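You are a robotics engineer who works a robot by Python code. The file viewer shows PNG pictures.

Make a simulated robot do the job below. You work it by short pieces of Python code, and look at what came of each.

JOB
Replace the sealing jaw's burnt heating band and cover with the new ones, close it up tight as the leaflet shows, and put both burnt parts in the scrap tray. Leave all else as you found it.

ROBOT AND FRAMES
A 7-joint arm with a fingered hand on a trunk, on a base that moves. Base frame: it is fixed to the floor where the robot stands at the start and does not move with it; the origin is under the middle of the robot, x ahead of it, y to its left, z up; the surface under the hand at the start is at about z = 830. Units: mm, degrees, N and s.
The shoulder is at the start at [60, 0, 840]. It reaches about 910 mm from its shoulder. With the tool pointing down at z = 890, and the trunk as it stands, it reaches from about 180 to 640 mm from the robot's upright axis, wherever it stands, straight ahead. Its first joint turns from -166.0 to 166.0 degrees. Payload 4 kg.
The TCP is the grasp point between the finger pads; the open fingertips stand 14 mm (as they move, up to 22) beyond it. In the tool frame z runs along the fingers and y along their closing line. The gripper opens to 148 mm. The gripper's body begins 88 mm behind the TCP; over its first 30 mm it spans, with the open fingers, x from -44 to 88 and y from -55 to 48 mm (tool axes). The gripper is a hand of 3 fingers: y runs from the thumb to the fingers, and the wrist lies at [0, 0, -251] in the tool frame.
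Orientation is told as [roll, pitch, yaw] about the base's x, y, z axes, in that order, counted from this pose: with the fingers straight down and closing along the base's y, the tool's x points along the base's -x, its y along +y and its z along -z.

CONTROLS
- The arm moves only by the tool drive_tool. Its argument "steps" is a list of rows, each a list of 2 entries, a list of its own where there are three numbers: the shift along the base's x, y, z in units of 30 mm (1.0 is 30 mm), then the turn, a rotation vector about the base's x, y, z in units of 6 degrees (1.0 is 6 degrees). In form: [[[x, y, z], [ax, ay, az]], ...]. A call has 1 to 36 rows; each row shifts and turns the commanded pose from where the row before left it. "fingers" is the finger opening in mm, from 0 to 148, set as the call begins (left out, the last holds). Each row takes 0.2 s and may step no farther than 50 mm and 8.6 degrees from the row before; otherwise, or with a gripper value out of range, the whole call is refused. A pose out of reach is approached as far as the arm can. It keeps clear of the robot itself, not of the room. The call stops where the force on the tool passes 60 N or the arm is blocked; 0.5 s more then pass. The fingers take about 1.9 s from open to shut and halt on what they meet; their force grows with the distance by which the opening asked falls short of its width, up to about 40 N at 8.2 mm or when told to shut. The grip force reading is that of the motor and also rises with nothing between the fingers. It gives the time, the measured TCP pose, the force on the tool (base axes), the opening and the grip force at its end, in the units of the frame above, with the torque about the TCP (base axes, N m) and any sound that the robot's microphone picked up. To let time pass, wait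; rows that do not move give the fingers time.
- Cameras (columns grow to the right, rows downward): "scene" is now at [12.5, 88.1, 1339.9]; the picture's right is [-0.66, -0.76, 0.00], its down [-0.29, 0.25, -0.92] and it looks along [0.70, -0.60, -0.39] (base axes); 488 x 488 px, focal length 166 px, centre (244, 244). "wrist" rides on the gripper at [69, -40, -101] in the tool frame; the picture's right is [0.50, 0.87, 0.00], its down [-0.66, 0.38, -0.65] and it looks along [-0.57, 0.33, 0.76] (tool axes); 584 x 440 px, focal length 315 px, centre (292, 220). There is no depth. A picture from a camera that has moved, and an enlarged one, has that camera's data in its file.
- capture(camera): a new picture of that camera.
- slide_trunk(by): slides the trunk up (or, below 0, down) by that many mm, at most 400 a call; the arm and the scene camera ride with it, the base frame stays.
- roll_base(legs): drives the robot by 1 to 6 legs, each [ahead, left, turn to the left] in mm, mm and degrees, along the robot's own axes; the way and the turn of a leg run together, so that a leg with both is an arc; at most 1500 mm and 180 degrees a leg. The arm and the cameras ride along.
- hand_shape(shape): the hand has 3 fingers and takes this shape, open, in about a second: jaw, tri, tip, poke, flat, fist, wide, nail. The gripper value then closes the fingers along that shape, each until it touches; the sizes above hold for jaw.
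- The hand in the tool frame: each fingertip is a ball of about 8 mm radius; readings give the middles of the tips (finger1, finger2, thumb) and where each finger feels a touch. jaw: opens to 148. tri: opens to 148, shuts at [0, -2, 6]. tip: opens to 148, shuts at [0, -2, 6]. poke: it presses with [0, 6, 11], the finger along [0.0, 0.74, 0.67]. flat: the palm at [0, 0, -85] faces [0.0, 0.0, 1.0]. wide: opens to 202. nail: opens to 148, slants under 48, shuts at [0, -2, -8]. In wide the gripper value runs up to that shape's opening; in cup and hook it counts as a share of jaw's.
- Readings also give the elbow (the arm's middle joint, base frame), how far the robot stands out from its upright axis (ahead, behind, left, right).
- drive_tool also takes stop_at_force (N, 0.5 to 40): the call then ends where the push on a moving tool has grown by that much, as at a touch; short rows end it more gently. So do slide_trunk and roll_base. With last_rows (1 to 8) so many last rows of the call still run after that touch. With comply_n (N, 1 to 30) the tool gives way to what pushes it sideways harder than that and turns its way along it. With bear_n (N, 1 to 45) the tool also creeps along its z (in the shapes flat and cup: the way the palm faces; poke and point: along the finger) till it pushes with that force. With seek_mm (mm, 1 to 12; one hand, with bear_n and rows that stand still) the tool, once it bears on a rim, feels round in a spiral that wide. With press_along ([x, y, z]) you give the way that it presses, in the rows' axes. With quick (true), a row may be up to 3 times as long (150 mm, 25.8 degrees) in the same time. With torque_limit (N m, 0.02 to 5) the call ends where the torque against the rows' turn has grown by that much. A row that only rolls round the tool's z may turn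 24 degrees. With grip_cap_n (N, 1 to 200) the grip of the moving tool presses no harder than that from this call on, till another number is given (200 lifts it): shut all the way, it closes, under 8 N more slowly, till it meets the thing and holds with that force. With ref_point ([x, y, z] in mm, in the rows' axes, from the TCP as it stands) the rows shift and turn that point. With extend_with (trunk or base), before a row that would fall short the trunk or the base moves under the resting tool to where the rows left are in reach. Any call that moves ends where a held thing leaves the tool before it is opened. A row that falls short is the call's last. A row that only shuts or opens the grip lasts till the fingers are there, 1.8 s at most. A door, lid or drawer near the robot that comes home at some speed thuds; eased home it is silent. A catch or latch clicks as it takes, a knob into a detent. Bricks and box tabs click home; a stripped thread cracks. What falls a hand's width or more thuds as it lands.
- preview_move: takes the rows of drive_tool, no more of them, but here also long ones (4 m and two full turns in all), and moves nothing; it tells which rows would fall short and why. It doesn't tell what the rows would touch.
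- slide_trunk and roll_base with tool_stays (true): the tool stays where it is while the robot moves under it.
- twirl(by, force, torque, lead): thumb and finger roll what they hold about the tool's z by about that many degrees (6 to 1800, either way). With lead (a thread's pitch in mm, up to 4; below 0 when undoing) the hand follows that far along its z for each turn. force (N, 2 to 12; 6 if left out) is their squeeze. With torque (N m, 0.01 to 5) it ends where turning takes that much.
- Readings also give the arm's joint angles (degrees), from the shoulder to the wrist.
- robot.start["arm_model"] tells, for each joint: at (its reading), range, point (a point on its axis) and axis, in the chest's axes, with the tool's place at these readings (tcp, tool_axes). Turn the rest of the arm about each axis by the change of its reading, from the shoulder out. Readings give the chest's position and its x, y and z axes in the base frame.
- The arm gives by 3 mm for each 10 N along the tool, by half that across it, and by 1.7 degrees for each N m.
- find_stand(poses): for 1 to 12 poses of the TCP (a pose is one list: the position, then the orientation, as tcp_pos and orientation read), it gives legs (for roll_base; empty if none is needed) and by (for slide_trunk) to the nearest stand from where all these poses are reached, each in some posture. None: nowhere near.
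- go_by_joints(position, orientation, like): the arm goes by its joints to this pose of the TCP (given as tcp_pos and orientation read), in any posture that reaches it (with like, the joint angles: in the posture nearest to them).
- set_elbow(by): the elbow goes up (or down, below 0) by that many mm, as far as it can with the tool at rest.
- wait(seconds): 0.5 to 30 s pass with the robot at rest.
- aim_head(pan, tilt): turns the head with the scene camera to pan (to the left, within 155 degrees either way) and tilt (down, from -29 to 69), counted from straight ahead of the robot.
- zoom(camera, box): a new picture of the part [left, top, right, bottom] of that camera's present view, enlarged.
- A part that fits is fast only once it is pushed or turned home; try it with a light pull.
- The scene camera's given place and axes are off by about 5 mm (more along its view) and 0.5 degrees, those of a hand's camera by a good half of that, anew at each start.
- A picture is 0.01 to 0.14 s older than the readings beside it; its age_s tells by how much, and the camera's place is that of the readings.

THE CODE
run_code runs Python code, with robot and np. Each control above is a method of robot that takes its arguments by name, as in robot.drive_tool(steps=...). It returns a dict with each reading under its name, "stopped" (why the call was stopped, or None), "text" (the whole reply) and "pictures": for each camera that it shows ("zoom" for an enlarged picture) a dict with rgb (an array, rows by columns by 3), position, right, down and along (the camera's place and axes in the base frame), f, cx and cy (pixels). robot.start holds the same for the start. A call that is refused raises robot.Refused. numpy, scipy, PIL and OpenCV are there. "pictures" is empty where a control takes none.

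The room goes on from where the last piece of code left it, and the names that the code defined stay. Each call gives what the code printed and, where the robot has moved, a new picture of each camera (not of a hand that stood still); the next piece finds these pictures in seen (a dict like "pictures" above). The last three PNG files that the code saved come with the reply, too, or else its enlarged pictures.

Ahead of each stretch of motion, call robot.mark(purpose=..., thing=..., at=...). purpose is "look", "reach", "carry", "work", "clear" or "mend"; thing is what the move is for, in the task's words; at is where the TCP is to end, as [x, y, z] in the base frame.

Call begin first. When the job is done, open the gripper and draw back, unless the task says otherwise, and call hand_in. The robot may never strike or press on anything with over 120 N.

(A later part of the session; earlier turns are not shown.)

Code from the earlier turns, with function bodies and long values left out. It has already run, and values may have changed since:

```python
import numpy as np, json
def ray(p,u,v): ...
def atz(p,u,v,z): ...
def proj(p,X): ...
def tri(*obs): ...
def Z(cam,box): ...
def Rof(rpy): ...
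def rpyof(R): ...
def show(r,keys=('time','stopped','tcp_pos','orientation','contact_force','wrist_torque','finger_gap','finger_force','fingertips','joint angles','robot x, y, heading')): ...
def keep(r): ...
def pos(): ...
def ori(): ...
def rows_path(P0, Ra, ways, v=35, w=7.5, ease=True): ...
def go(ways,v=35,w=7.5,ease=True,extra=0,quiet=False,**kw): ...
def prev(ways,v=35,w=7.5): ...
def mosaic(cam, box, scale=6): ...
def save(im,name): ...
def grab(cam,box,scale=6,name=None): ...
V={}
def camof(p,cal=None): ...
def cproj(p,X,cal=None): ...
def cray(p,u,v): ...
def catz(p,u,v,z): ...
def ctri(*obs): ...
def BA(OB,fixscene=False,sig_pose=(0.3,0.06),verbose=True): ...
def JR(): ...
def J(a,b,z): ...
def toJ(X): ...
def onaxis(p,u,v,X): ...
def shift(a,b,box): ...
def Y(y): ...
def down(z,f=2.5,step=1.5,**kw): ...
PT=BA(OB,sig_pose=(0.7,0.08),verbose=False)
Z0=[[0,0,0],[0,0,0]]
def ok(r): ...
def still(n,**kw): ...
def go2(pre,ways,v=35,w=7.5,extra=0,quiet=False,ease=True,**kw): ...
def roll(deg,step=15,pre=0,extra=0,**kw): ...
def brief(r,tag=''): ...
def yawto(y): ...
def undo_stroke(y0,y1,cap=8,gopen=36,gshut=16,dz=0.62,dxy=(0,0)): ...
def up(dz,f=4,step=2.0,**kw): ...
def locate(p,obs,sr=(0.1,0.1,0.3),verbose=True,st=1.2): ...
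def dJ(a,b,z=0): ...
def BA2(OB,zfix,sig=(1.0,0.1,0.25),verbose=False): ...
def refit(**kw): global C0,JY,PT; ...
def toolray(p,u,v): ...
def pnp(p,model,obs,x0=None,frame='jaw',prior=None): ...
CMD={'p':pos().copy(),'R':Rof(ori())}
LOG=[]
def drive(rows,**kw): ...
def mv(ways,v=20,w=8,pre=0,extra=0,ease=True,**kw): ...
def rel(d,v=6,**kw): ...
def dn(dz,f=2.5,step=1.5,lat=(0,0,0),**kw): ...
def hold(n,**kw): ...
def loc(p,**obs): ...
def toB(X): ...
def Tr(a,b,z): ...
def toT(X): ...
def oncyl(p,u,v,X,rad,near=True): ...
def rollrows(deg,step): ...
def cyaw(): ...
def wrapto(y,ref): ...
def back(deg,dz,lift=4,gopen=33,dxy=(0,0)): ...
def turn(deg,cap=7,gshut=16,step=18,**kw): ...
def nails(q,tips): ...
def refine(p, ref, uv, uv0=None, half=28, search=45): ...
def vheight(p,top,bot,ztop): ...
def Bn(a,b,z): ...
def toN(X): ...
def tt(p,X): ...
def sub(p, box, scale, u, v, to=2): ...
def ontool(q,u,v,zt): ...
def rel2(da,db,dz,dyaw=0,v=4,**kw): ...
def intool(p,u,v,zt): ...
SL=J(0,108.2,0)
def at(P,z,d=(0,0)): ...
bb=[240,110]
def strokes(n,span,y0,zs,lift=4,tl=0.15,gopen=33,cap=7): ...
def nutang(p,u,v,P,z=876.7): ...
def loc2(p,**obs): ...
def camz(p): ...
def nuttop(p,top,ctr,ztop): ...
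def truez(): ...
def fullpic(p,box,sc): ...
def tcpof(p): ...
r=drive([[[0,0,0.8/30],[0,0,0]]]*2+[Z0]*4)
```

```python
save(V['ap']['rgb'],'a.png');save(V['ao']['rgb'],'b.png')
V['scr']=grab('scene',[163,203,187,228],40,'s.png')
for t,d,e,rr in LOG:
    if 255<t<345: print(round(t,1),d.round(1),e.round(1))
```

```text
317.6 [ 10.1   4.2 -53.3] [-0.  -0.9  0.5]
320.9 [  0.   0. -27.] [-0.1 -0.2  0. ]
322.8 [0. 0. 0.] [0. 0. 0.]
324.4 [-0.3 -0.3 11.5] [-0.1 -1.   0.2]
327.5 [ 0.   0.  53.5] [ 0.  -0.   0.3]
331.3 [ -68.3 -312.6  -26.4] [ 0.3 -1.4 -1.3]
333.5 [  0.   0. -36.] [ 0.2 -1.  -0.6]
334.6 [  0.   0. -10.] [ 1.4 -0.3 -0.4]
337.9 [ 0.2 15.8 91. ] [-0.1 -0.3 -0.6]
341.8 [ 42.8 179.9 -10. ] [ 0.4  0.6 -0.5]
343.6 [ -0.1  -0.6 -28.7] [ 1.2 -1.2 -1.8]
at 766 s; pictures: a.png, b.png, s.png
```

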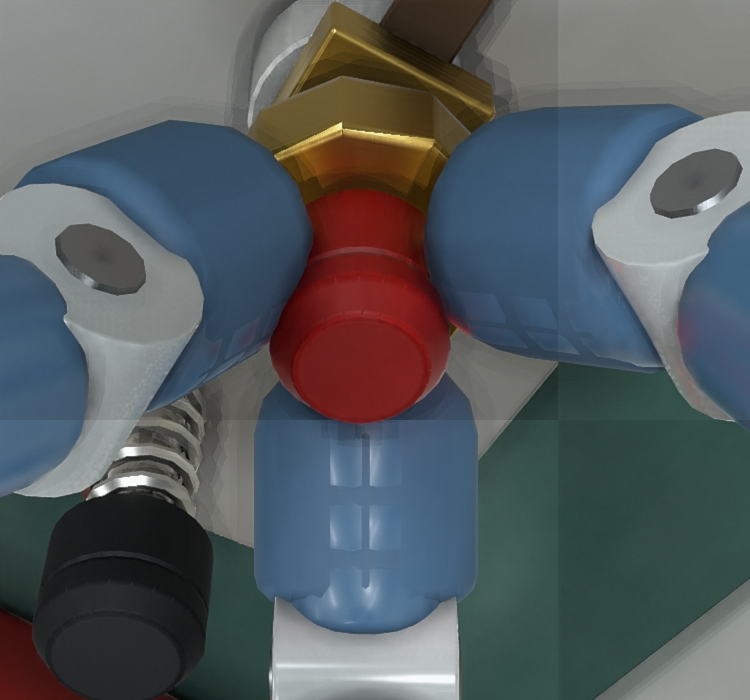

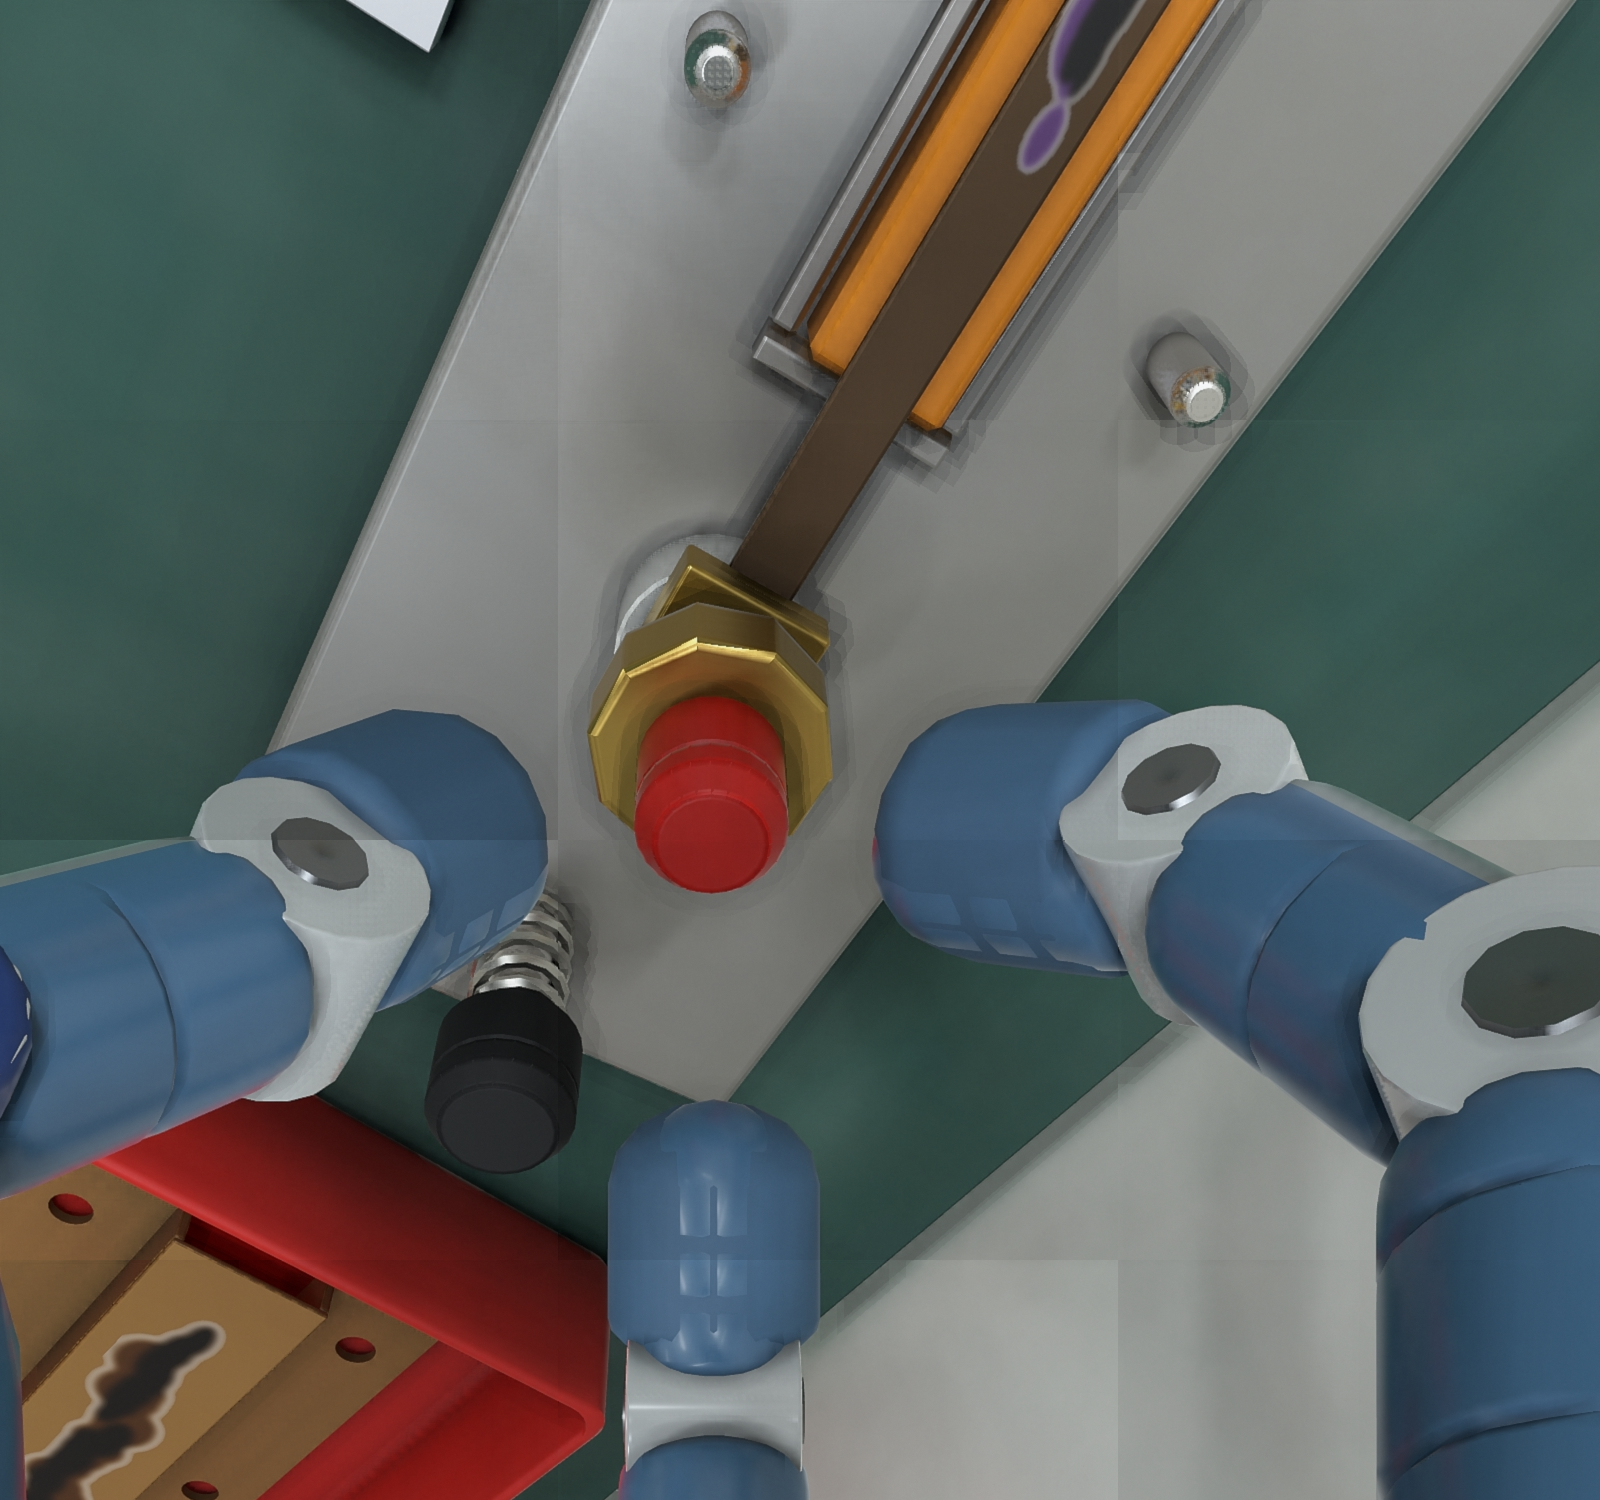

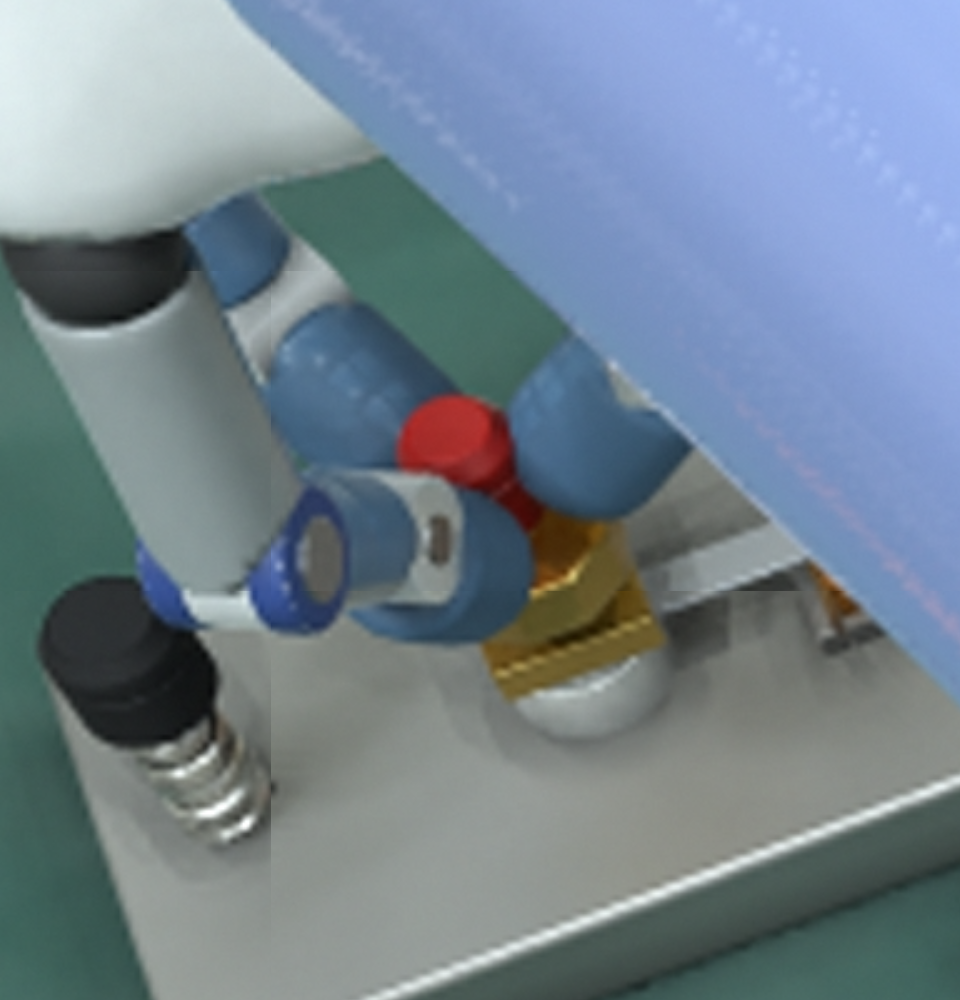

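```python
q=loc2(V['cr'],blkL=(589,146),pBL=sub(0,bb,8,803,991),pFL=sub(0,bb,8,61,998))
u,v=sub(0,bb,8,446,791)
s=dict(V['scr']);off=catz(s,102,627,886.3)-PT['blkL'];off2=catz(V['sbp2'],586,346,887.5)-J(0,108.2,887.5);print(off,off2)
s['position']=np.array(s['position'])-(off+off2)/2
X,e=ctri((q,u,v),(s,444,427));print('cap top',toJ(X),e, q['R'].T@(X-q['TCP']))
print('cap bottom edge r=7.2:',[toJ(catz(q,*sub(0,bb,8,440,503),z)) for z in (879,880,881)])
r=ok(mv([(CMD['p']+dJ(0,0,10),None)],v=4));show(r)
V['cs']=grab('wrist',[0,0,584,440],2)
V['cs2']=grab('wrist',[240,110,350,250],8,'w2.png')
V['scs']=grab('scene',[163,203,187,228],40,'s.png')
```

```text
res [[0.0, -0.4], [-0.4, 0.2], [0.3, 0.4]] tcp(jaw) [ -1.3 108.7 893.7] rpy [   0.4    0.2 -128.6] true-cmd [ 0.6 -0.4  0.6]
[ 0.7  0.7 -0.5] [0.2 0.  0. ]
cap top [  0.8 109.2 898.5] [0.46, 0.46] [ 1.5  1.6 -4.8]
cap bottom edge r=7.2: [array([  0.5, 114.4, 879. ]), array([  0.4, 115. , 880. ]), array([  0.4, 115.6, 881. ])]
 766.8 [747.6, -158.9, 904.0] [0.6, 0.4, -128.5] F [-0.4, 0.6, -0.1] T 0.0 gap 12.5 13.9  
time: 766.8
tcp_pos: [747.6, -158.9, 904.0]
orientation: [0.6, 0.4, -128.5]
contact_force: [-0.4, 0.6, -0.1]
wrist_torque: [0.02, -0.01, 0.0]
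finger_gap: 12.5
finger_force: 13.9
fingertips: [[10.2, 5.5, 4.9], [-9.7, 6.0, 5.6], [-0.7, -11.3, 5.3]]
touch: [[6.3, 4.3, 4.2], [-6.5, 5.3, 3.7], [0.3, -5.7, 3.9]]
joint angles: [-14.6, 55.3, -8.6, 67.7, 8.2, 56.9, 43.8]
joints allow a turn about the tool's z of: [150.0, -250.0]
robot x, y, heading: [102.9, -263.3, 0.1]
at 767 s; pictures: scene, wrist, w2.png, s.png
```

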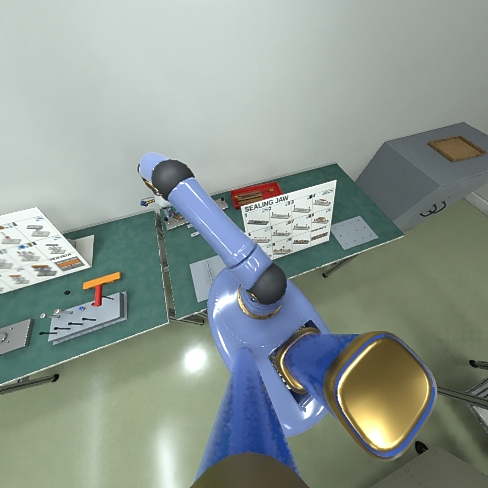

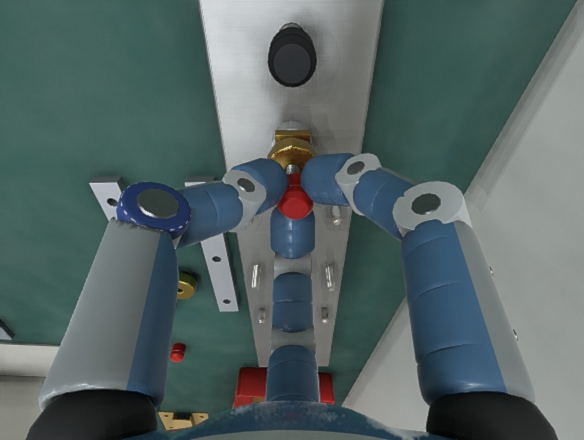

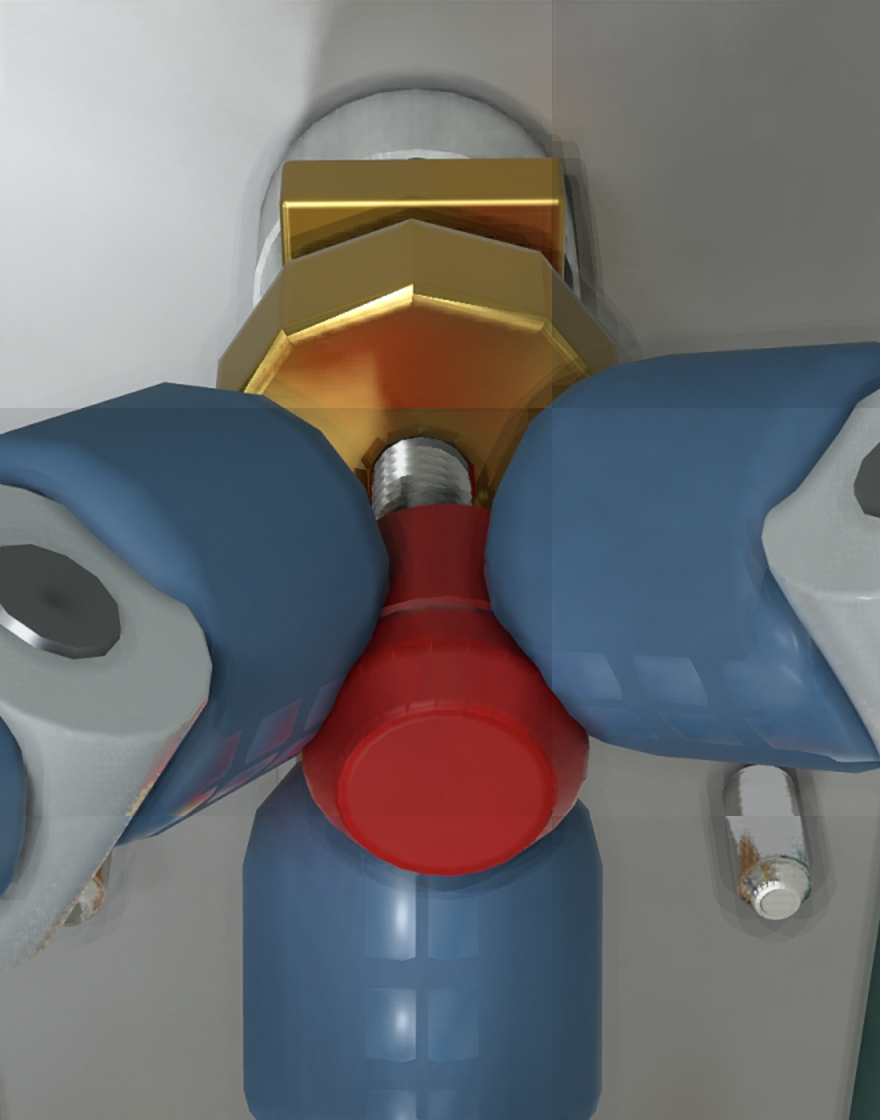

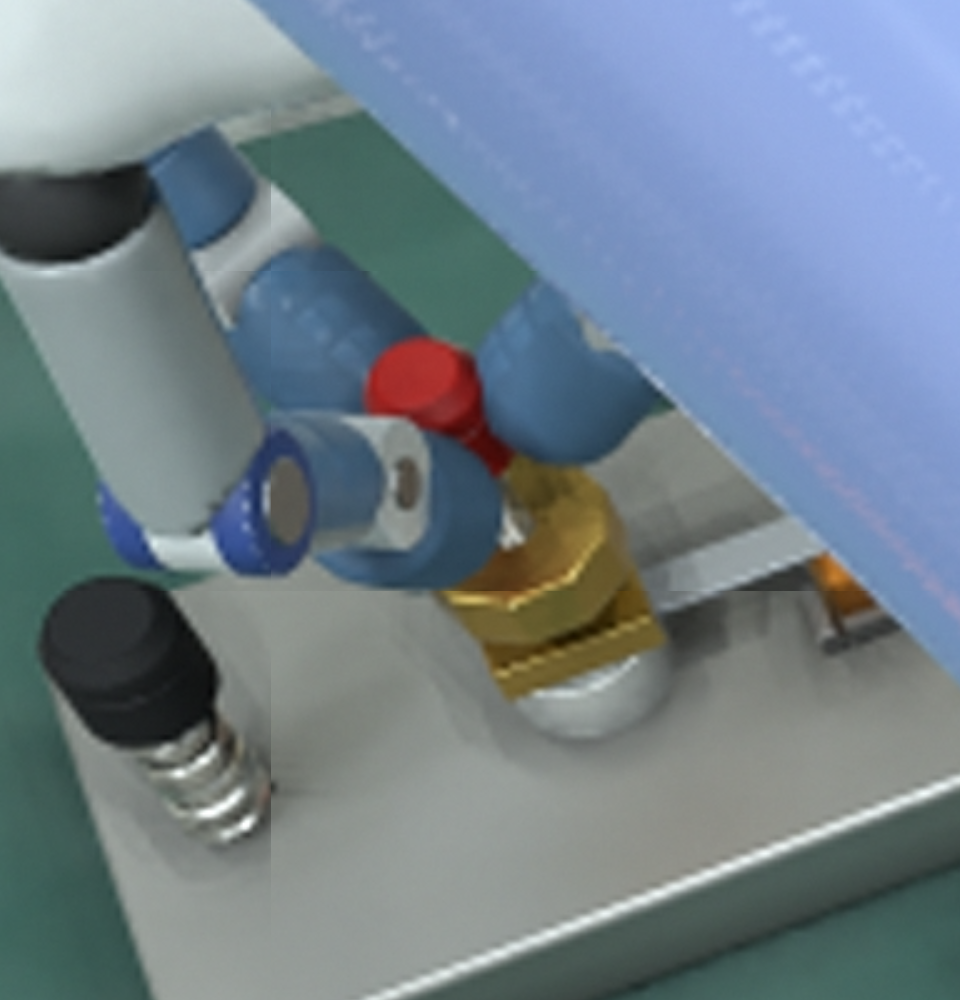

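```python
q=loc2(V['cs'],blkL=(585,126),pBL=sub(0,bb,8,778,903),nutLtop=sub(0,bb,8,422,481),studF=(511,574),studB=(662,576))
u,v=sub(0,bb,8,446,791)
s=dict(V['scs']);s['position']=np.array(s['position'])-(off+off2)/2
X,e=ctri((q,u,v),(s,416,370));print('cap top',toJ(X),e, q['R'].T@(X-q['TCP']))
for dz in (15.5,16.3,17):
    print('cap bottom edge',toJ(catz(q,*sub(0,bb,8,440,504),X[2]-dz)))
# same measure in the old seated picture (right cap) for the shape
p=V['ap'];T=catz(p,360,369,894.2);B=catz(p,358,189,894.2-16.3);print('old: edge-top',np.linalg.norm((B-T)[:2]))
print('top disc',np.linalg.norm(catz(p,292,369,894.2)-catz(p,428,369,894.2)),np.linalg.norm(catz(q,*sub(0,bb,8,338,791),X[2])-catz(q,*sub(0,bb,8,556,791),X[2])))
```

```text
res [[0.8, 1.8], [-0.9, -2.6], [-0.3, -3.1], [-0.6, 3.4], [0.7, 0.3]] tcp(jaw) [ -0.4 109.2 905.6] rpy [   0.6    0.4 -128.5] true-cmd [1.5 0.1 2.5]
cap top [  1.3 108.7 909.2] [0.39, 0.39] [ 0.4  1.8 -3.6]
cap bottom edge [  1.  116.5 893.7]
cap bottom edge [  1.  115.9 892.9]
cap bottom edge [  1.  115.5 892.2]
old: edge-top 6.98947098476391
top disc 11.09493390881589 11.196055134946649
at 767 s; pictures: none, as the robot has not moved
```

```python
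r=dn(10.5,f=4,step=1.5,lat=dJ(-1.1,-0.6,0))
V['ct']=grab('wrist',[0,0,584,440],2)
V['ct2']=grab('wrist',[240,110,350,250],8,'w2.png')
V['sct']=grab('scene',[163,203,187,228],40,'s.png')
```

```text
time: 768.7
tcp_pos: [745.4, -159.8, 892.0]
orientation: [0.5, 0.3, -128.5]
contact_force: [-0.2, 0.3, 0.4]
wrist_torque: [-0.01, 0.03, -0.02]
finger_gap: 12.5
finger_force: 14.0
fingertips: [[10.2, 5.5, 4.9], [-9.7, 6.0, 5.6], [-0.7, -11.3, 5.3]]
touch: [[6.6, 3.8, 3.9], [-6.3, 4.8, 3.9], [1.2, -6.0, 3.1]]
joint angles: [-14.6, 56.2, -8.5, 68.2, 8.3, 55.6, 43.7]
joints allow a turn about the tool's z of: [150.0, -250.0]
robot x, y, heading: [102.9, -263.3, 0.1]
at 769 s; pictures: scene, wrist, w2.png, s.png
```

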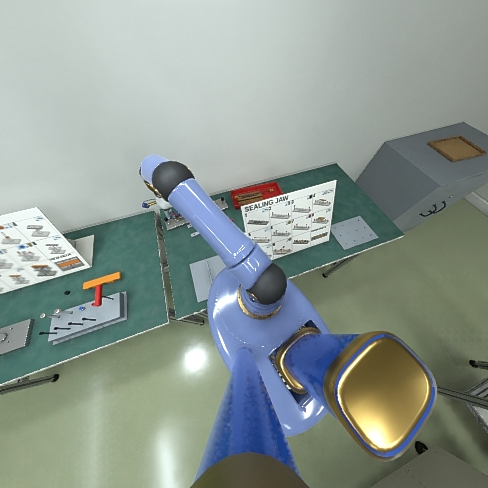

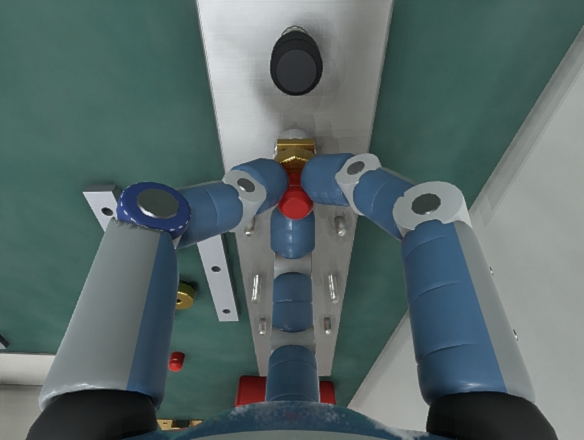

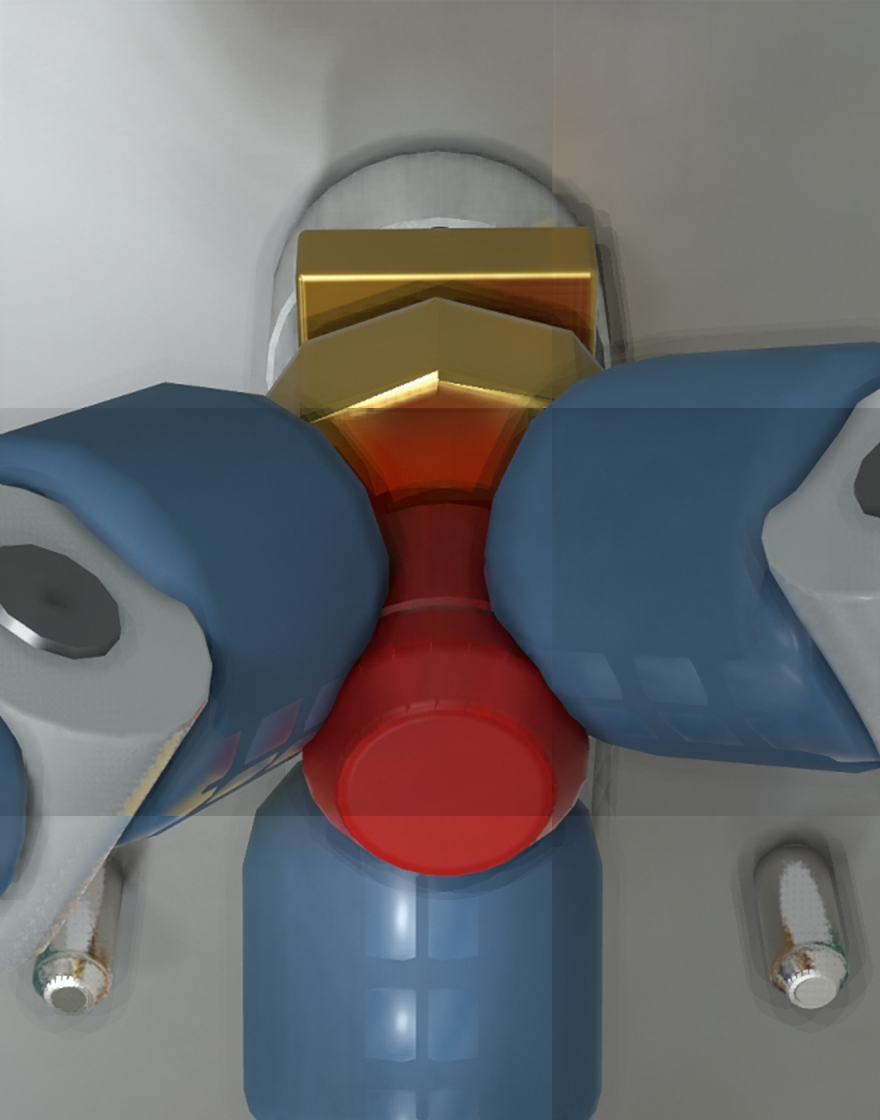

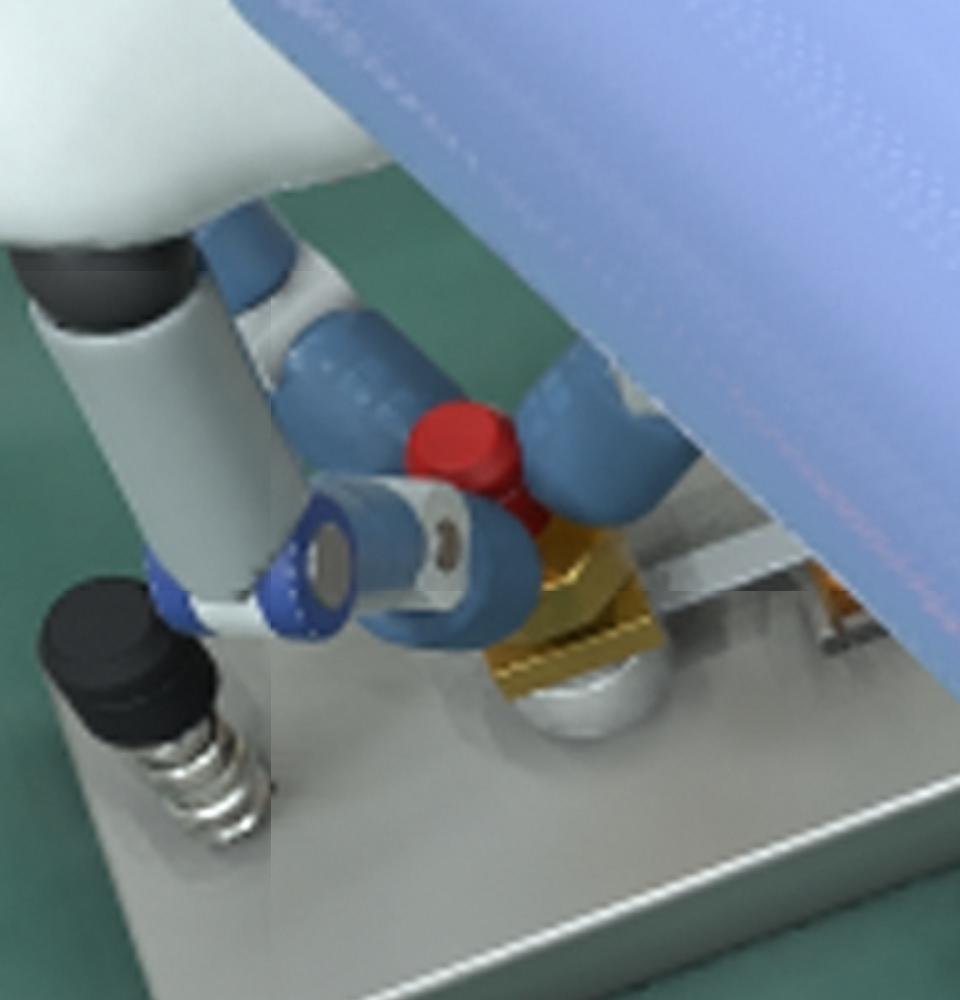

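```python
q=loc2(V['ct'],blkL=(592,143),pBL=sub(0,bb,8,815,991),pFL=sub(0,bb,8,69,998))
s=dict(V['sct']);s['position']=np.array(s['position'])-(off+off2)/2
X,e=ctri((q,)+sub(0,bb,8,446,791),(s,453,434));print('cap top',toJ(X),e)
r=drive([Z0]*6,bear_n=26,grip_cap_n=16);show(r,None)
V['cu']=grab('wrist',[0,0,584,440],2)
V['cu2']=grab('wrist',[240,110,350,250],8,'w2.png')
V['scu']=grab('scene',[163,203,187,228],40,'s.png')
```

```text
res [[0.3, -0.3], [-0.7, -0.1], [0.4, 0.3]] tcp(jaw) [ -1.5 108.1 893.5] rpy [   0.5    0.3 -128.6] true-cmd [ 1.5 -0.4  0.9]
cap top [  0.  108.5 897.8] [0.27, 0.27]
time: 770.1
tcp_pos: [744.8, -161.2, 890.7]
orientation: [1.1, 0.7, -128.4]
contact_force: [0.5, -1.9, 26.0]
mean force: [-0.54, -1.04, 18.04]
wrist_torque: [-0.03, -0.07, 0.02]
finger_gap: 12.5
finger_force: 16.0
shape: tip
fingertips: [[11.6, 6.3, 4.0], [-10.4, 6.0, 4.3], [-0.7, -11.3, 5.3]]
touch: [[8.1, 3.7, 7.4], [-7.3, 2.7, 7.8], [1.0, -7.0, 4.6]]
joint angles: [-14.6, 56.5, -8.4, 68.4, 8.3, 54.6, 43.7]
elbow: [456.6, -192.4, 1293.5]
joints allow a turn about the tool's z of: [150.0, -250.0]
trunk travel left (down, up): [-572.0, 18.0]
robot x, y, heading: [102.9, -263.4, 0.1]
stands out: [697.0, 349.0, 323.0, 321.0]
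chest position: [102.8, -261.7, 1135.5]
chest axes: [[1.0, -0.0001, 0.0018], [0.0001, 1.0, 0.0003], [-0.0018, -0.0003, 1.0]]
head pan, tilt: [-35.0, 61.9]
at 770 s; pictures: scene, wrist, w2.png, s.png
```

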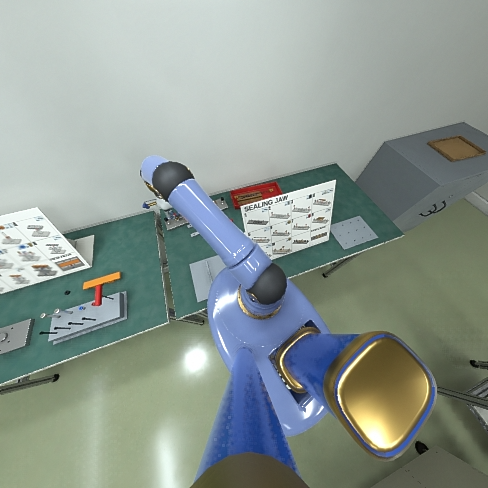

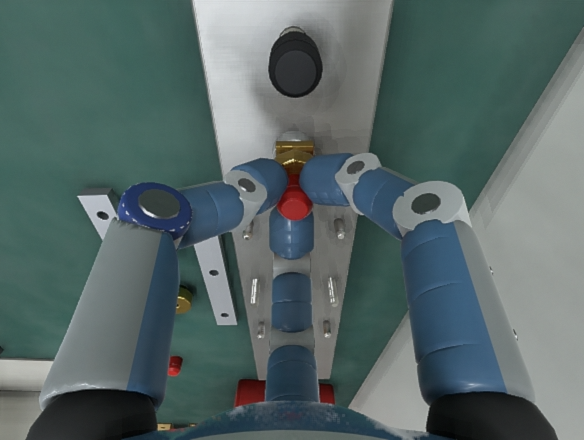

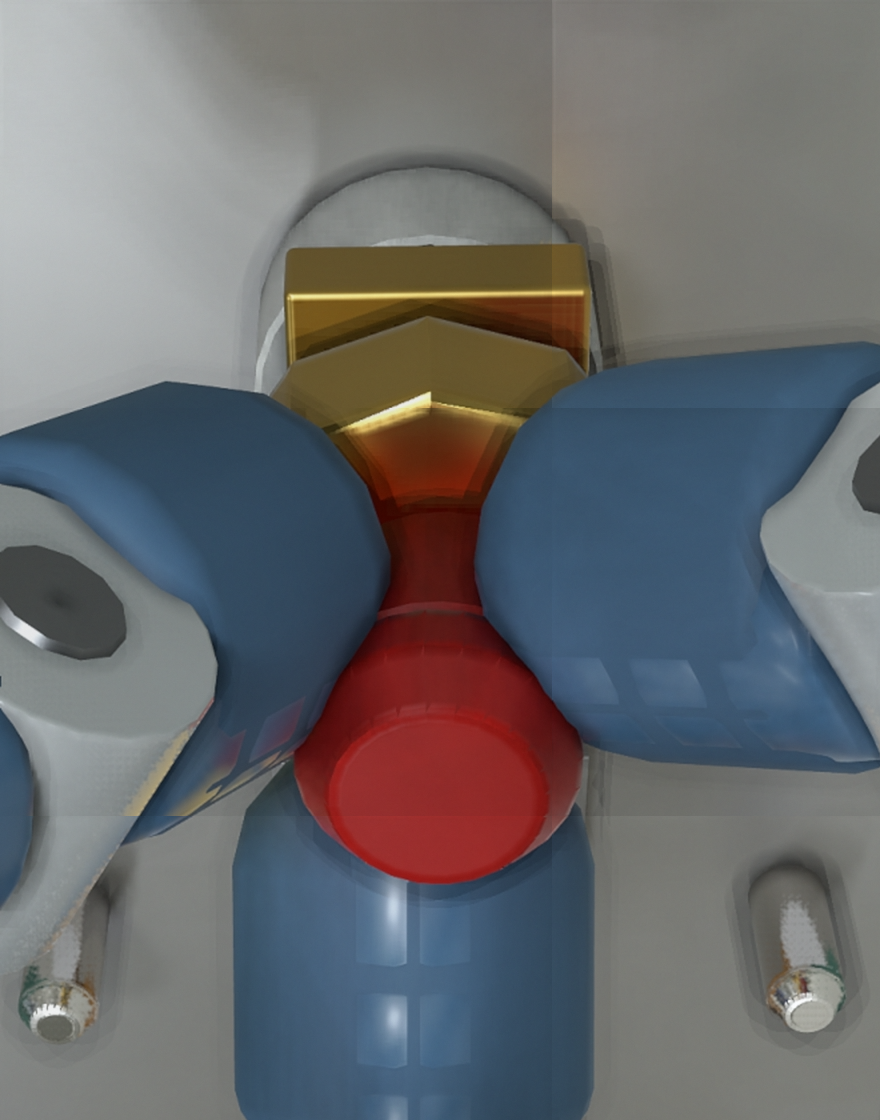

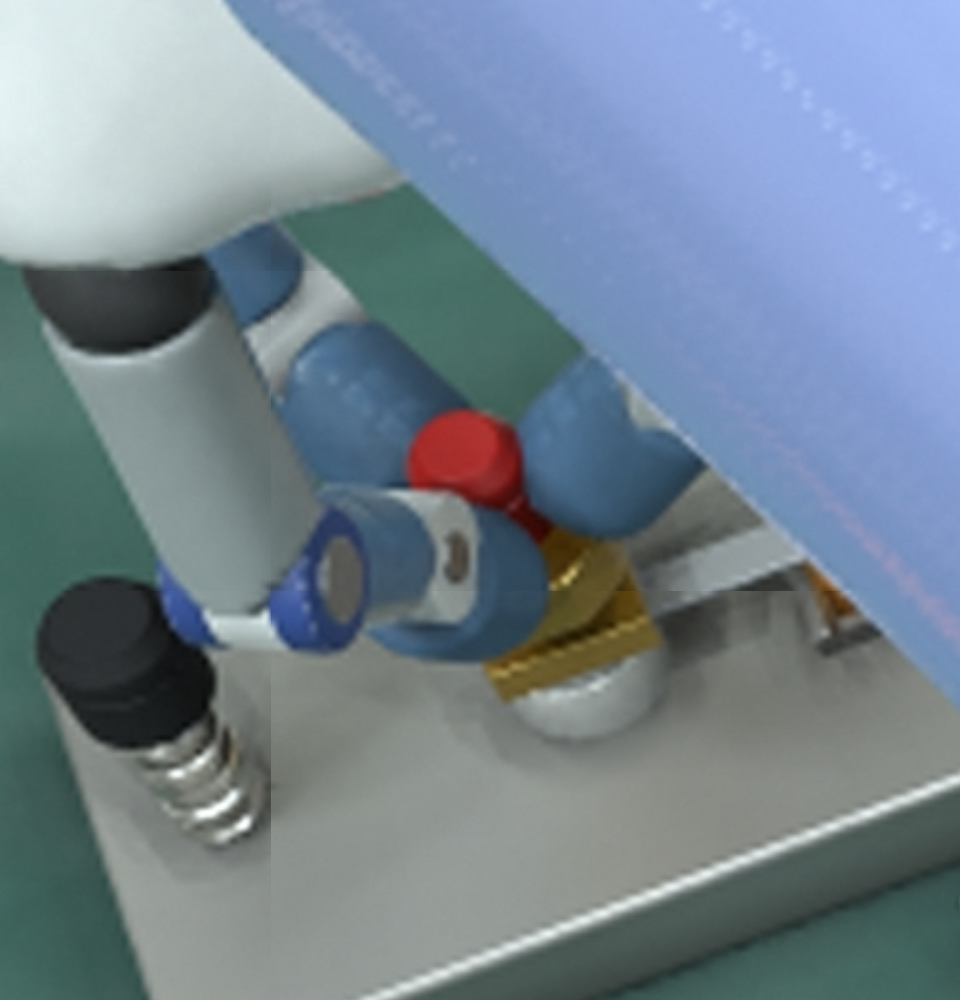

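```python
robot.mark(purpose='work',thing='left red cap',at=list(map(float,at(SL,907))))
r=drive([[[0,0,4/30],[0,0,0]],[[0,0,3/30],[0,0,0]],Z0]+[[[0,0,z/30],[0,0,0]] for z in (4,7,7,4)],fingers=24);show(r)
CMD['p']=pos().copy()
V['cv']=grab('wrist',[0,0,584,440],2)
V['cv2']=grab('wrist',[240,110,350,250],8,'w2.png')
V['scv']=grab('scene',[163,203,187,228],40,'s.png')
```

```text
time: 772.0
tcp_pos: [744.1, -162.4, 908.5]
orientation: [0.5, 0.4, -128.5]
contact_force: [-0.4, 0.1, 0.3]
wrist_torque: [-0.04, 0.0, -0.01]
finger_gap: 24.2
finger_force: 0.0
fingertips: [[16.7, 9.7, 5.7], [-17.5, 10.2, 4.6], [-0.4, -19.8, 5.9]]
joint angles: [-14.6, 54.6, -8.6, 68.4, 8.2, 56.9, 43.7]
joints allow a turn about the tool's z of: [150.0, -250.0]
robot x, y, heading: [102.9, -263.3, 0.1]
at 772 s; pictures: scene, wrist, w2.png, s.png
```

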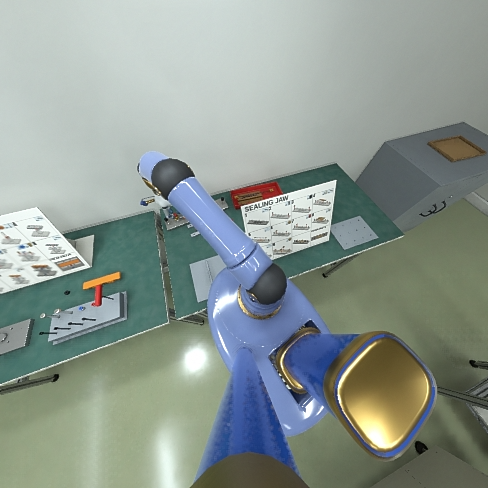

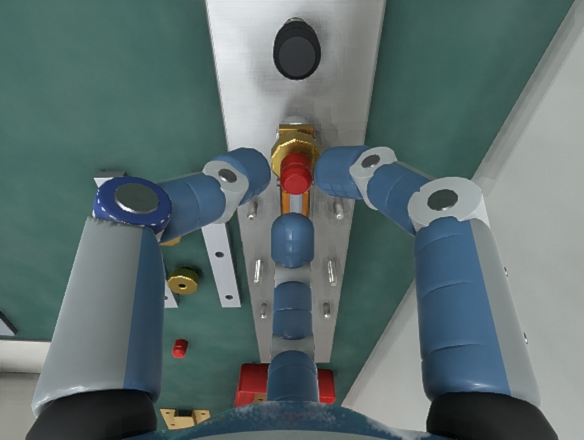

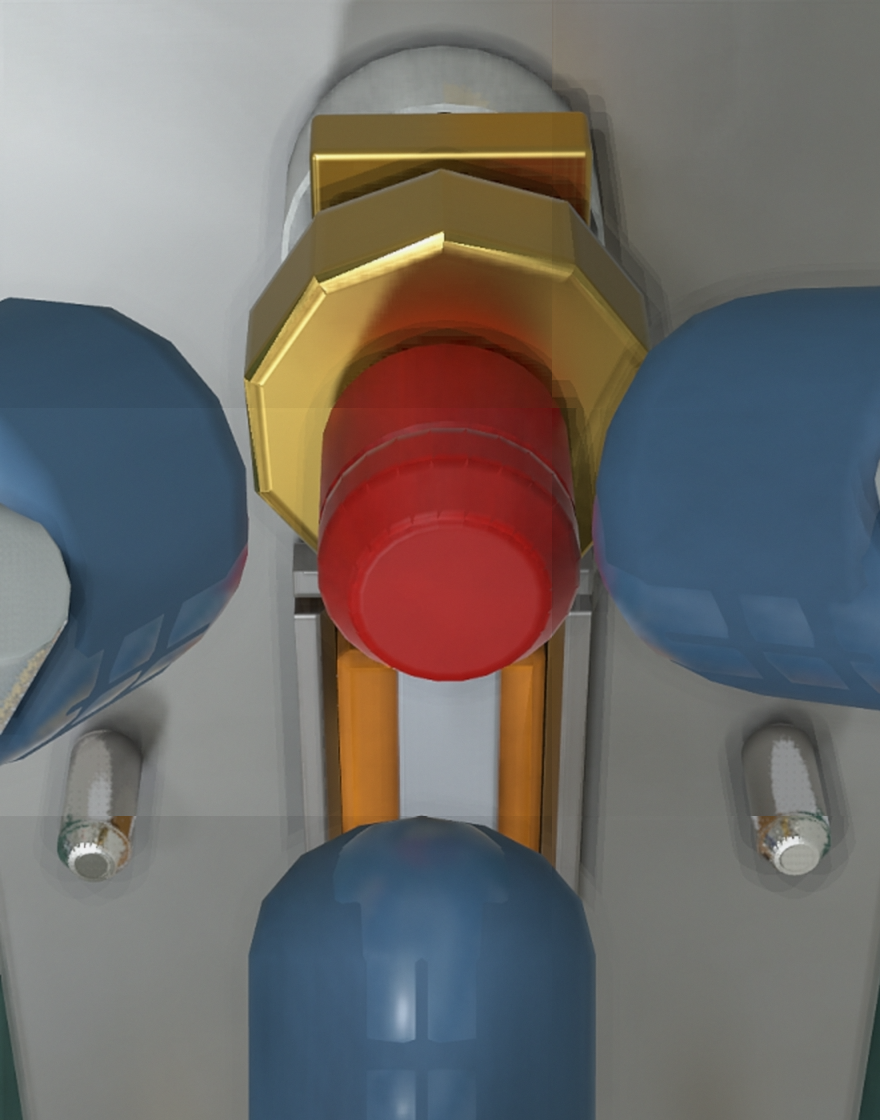

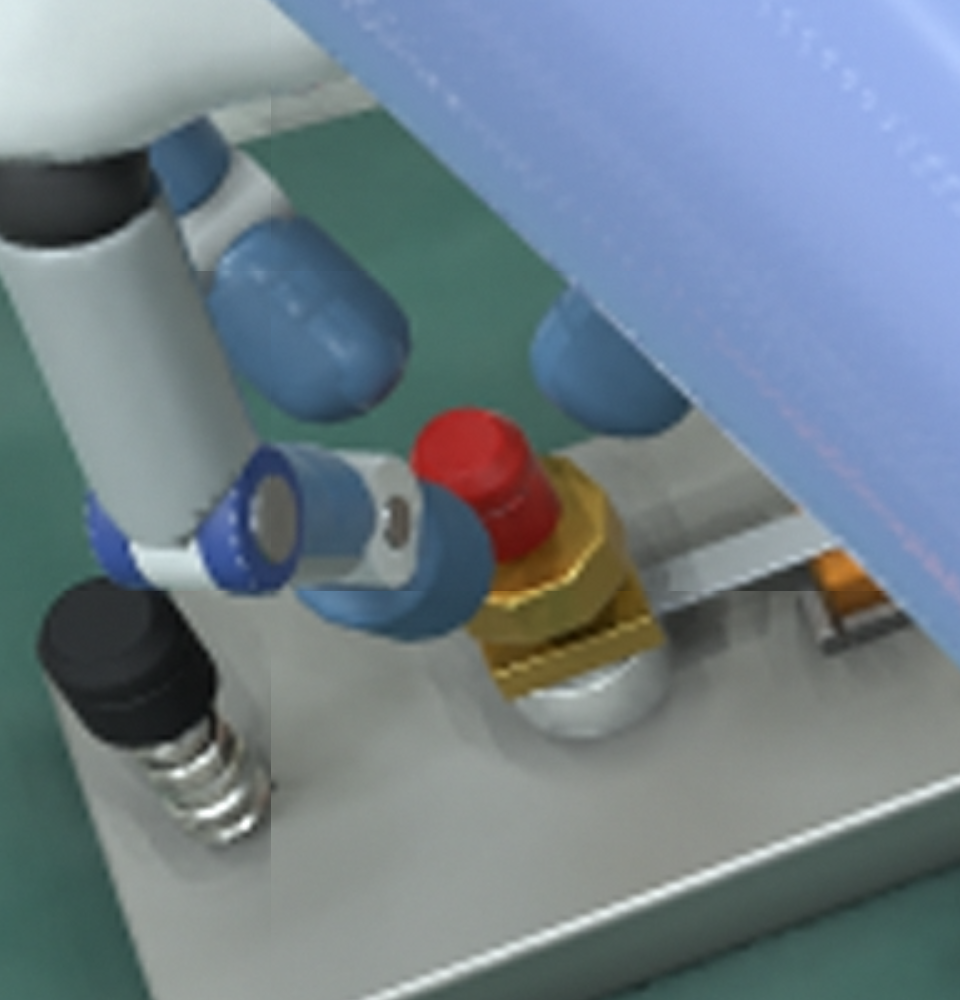

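```python
q=loc2(V['cv'],blkL=(593,113),pBL=sub(0,bb,8,797,860),pFL=sub(0,bb,8,90,865))
s=dict(V['scv']);s['position']=np.array(s['position'])-(off+off2)/2
X,e=ctri((q,)+sub(0,bb,8,450,600),(s,458,440));print('cap top',toJ(X),e,'on axis',onaxis(q,*sub(0,bb,8,450,600),SL))
d=at(SL,912.5)-q['TCP'];print(d)
r=drive([[list(d/30),[0,0,0]]],fingers=0,grip_cap_n=12);CMD['p']=q['TCP']+d
r=hold(3)
V['cw']=grab('wrist',[0,0,584,440],2)
V['cw2']=grab('wrist',[240,110,350,250],8,'w2.png')
```

```text
res [[0.2, -0.2], [-0.5, -0.2], [-0.2, 0.5]] tcp(jaw) [ -1.9 107.1 907.2] rpy [   0.5    0.4 -128.6] true-cmd [ 0.4  1.3 -1.3]
cap top [  0.2 108.4 896.3] [0.32, 0.32] on axis [ 746.7 -160.4  895.5]
[2.  0.8 5.3]
time: 773.8
tcp_pos: [747.8, -159.7, 913.2]
orientation: [0.6, 0.3, -128.5]
contact_force: [0.6, 0.0, -0.1]
mean force: [0.02, 0.04, 0.06]
wrist_torque: [-0.01, 0.0, 0.0]
finger_gap: 0.0
finger_force: 11.9
fingertips: [[4.8, 4.2, 7.0], [-7.5, 4.6, 5.9], [0.2, -6.3, 5.8]]
joint angles: [-14.6, 54.7, -8.6, 67.3, 8.1, 58.0, 43.9]
joints allow a turn about the tool's z of: [150.0, -250.0]
robot x, y, heading: [102.9, -263.3, 0.1]
at 774 s; pictures: scene, wrist, w2.png
```

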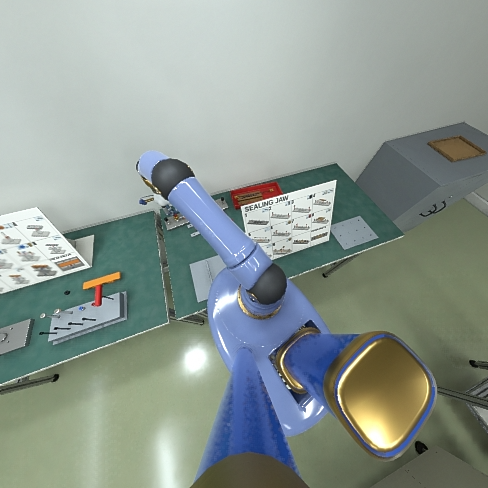

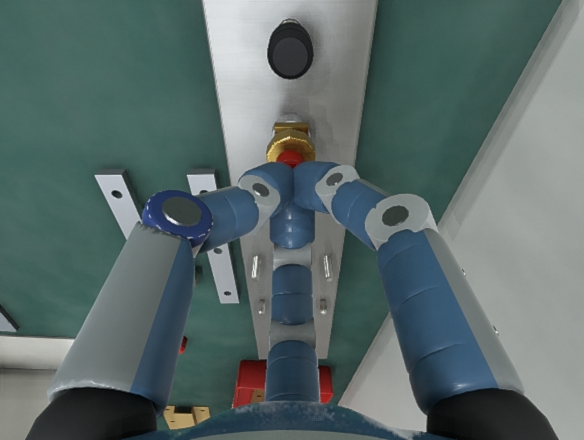

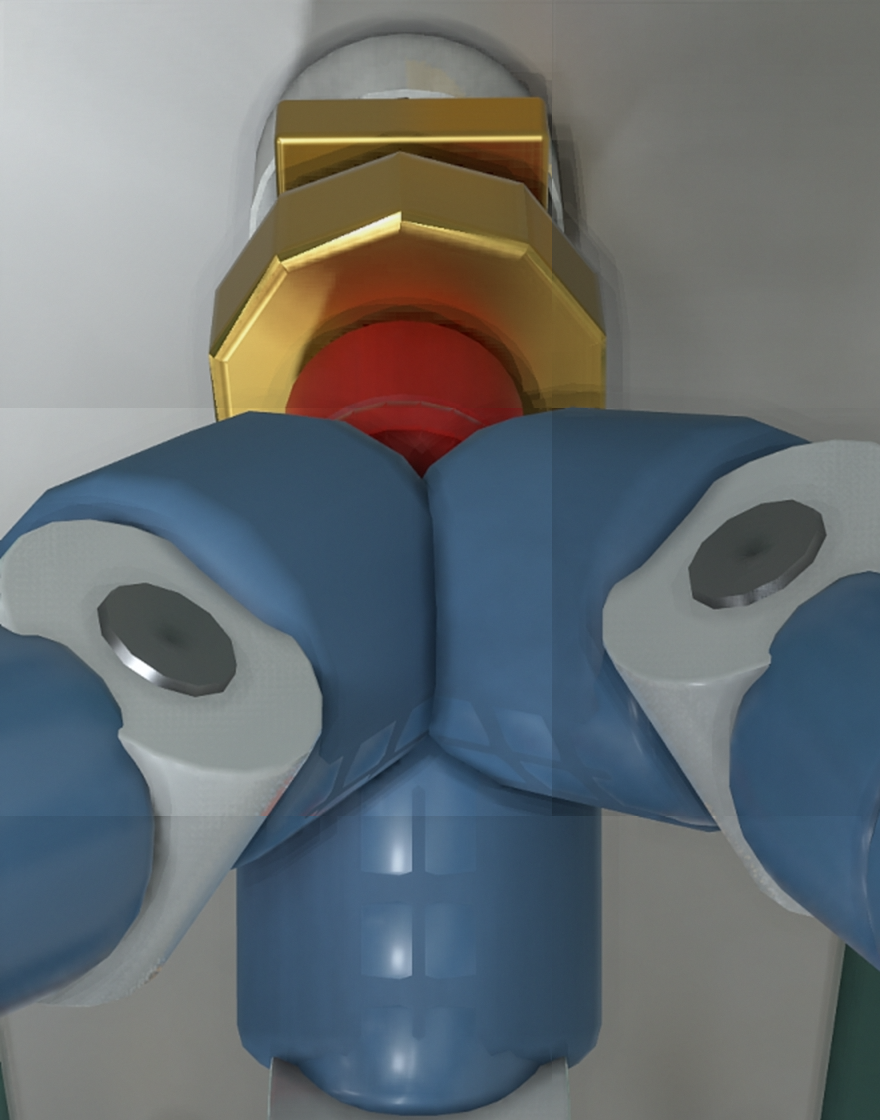

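```python
r=drive([[list(dJ(-1.0,0,-2.0)/30),[0,0,0]]]);
r=drive([Z0]*6,bear_n=25);show(r,None)
V['cx2']=grab('wrist',[240,110,350,250],8,'w2.png')
V['scx']=grab('scene',[163,203,187,228],40,'s.png')
```

```text
time: 775.7
tcp_pos: [746.3, -158.4, 910.1]
orientation: [1.1, 0.8, -128.5]
contact_force: [2.4, -1.2, 24.2]
mean force: [2.23, 0.21, 18.28]
wrist_torque: [0.0, -0.09, 0.01]
finger_gap: 0.0
finger_force: 12.0
shape: tip
fingertips: [[3.4, 4.0, 6.7], [-6.9, 2.9, 5.2], [0.2, -6.3, 5.8]]
touch: [[2.1, 1.9, 10.5], -, -]
joint angles: [-14.7, 54.9, -8.6, 67.9, 8.2, 56.6, 43.9]
elbow: [452.2, -191.3, 1301.6]
joints allow a turn about the tool's z of: [150.0, -250.0]
trunk travel left (down, up): [-572.0, 18.0]
robot x, y, heading: [102.9, -263.3, 0.1]
stands out: [693.0, 349.0, 323.0, 321.0]
chest position: [102.3, -261.8, 1135.9]
chest axes: [[1.0, 0.0001, 0.0014], [-0.0001, 1.0, 0.0002], [-0.0014, -0.0002, 1.0]]
head pan, tilt: [-35.0, 61.9]
heard: snap
at 776 s; pictures: scene, wrist, w2.png, s.png
```

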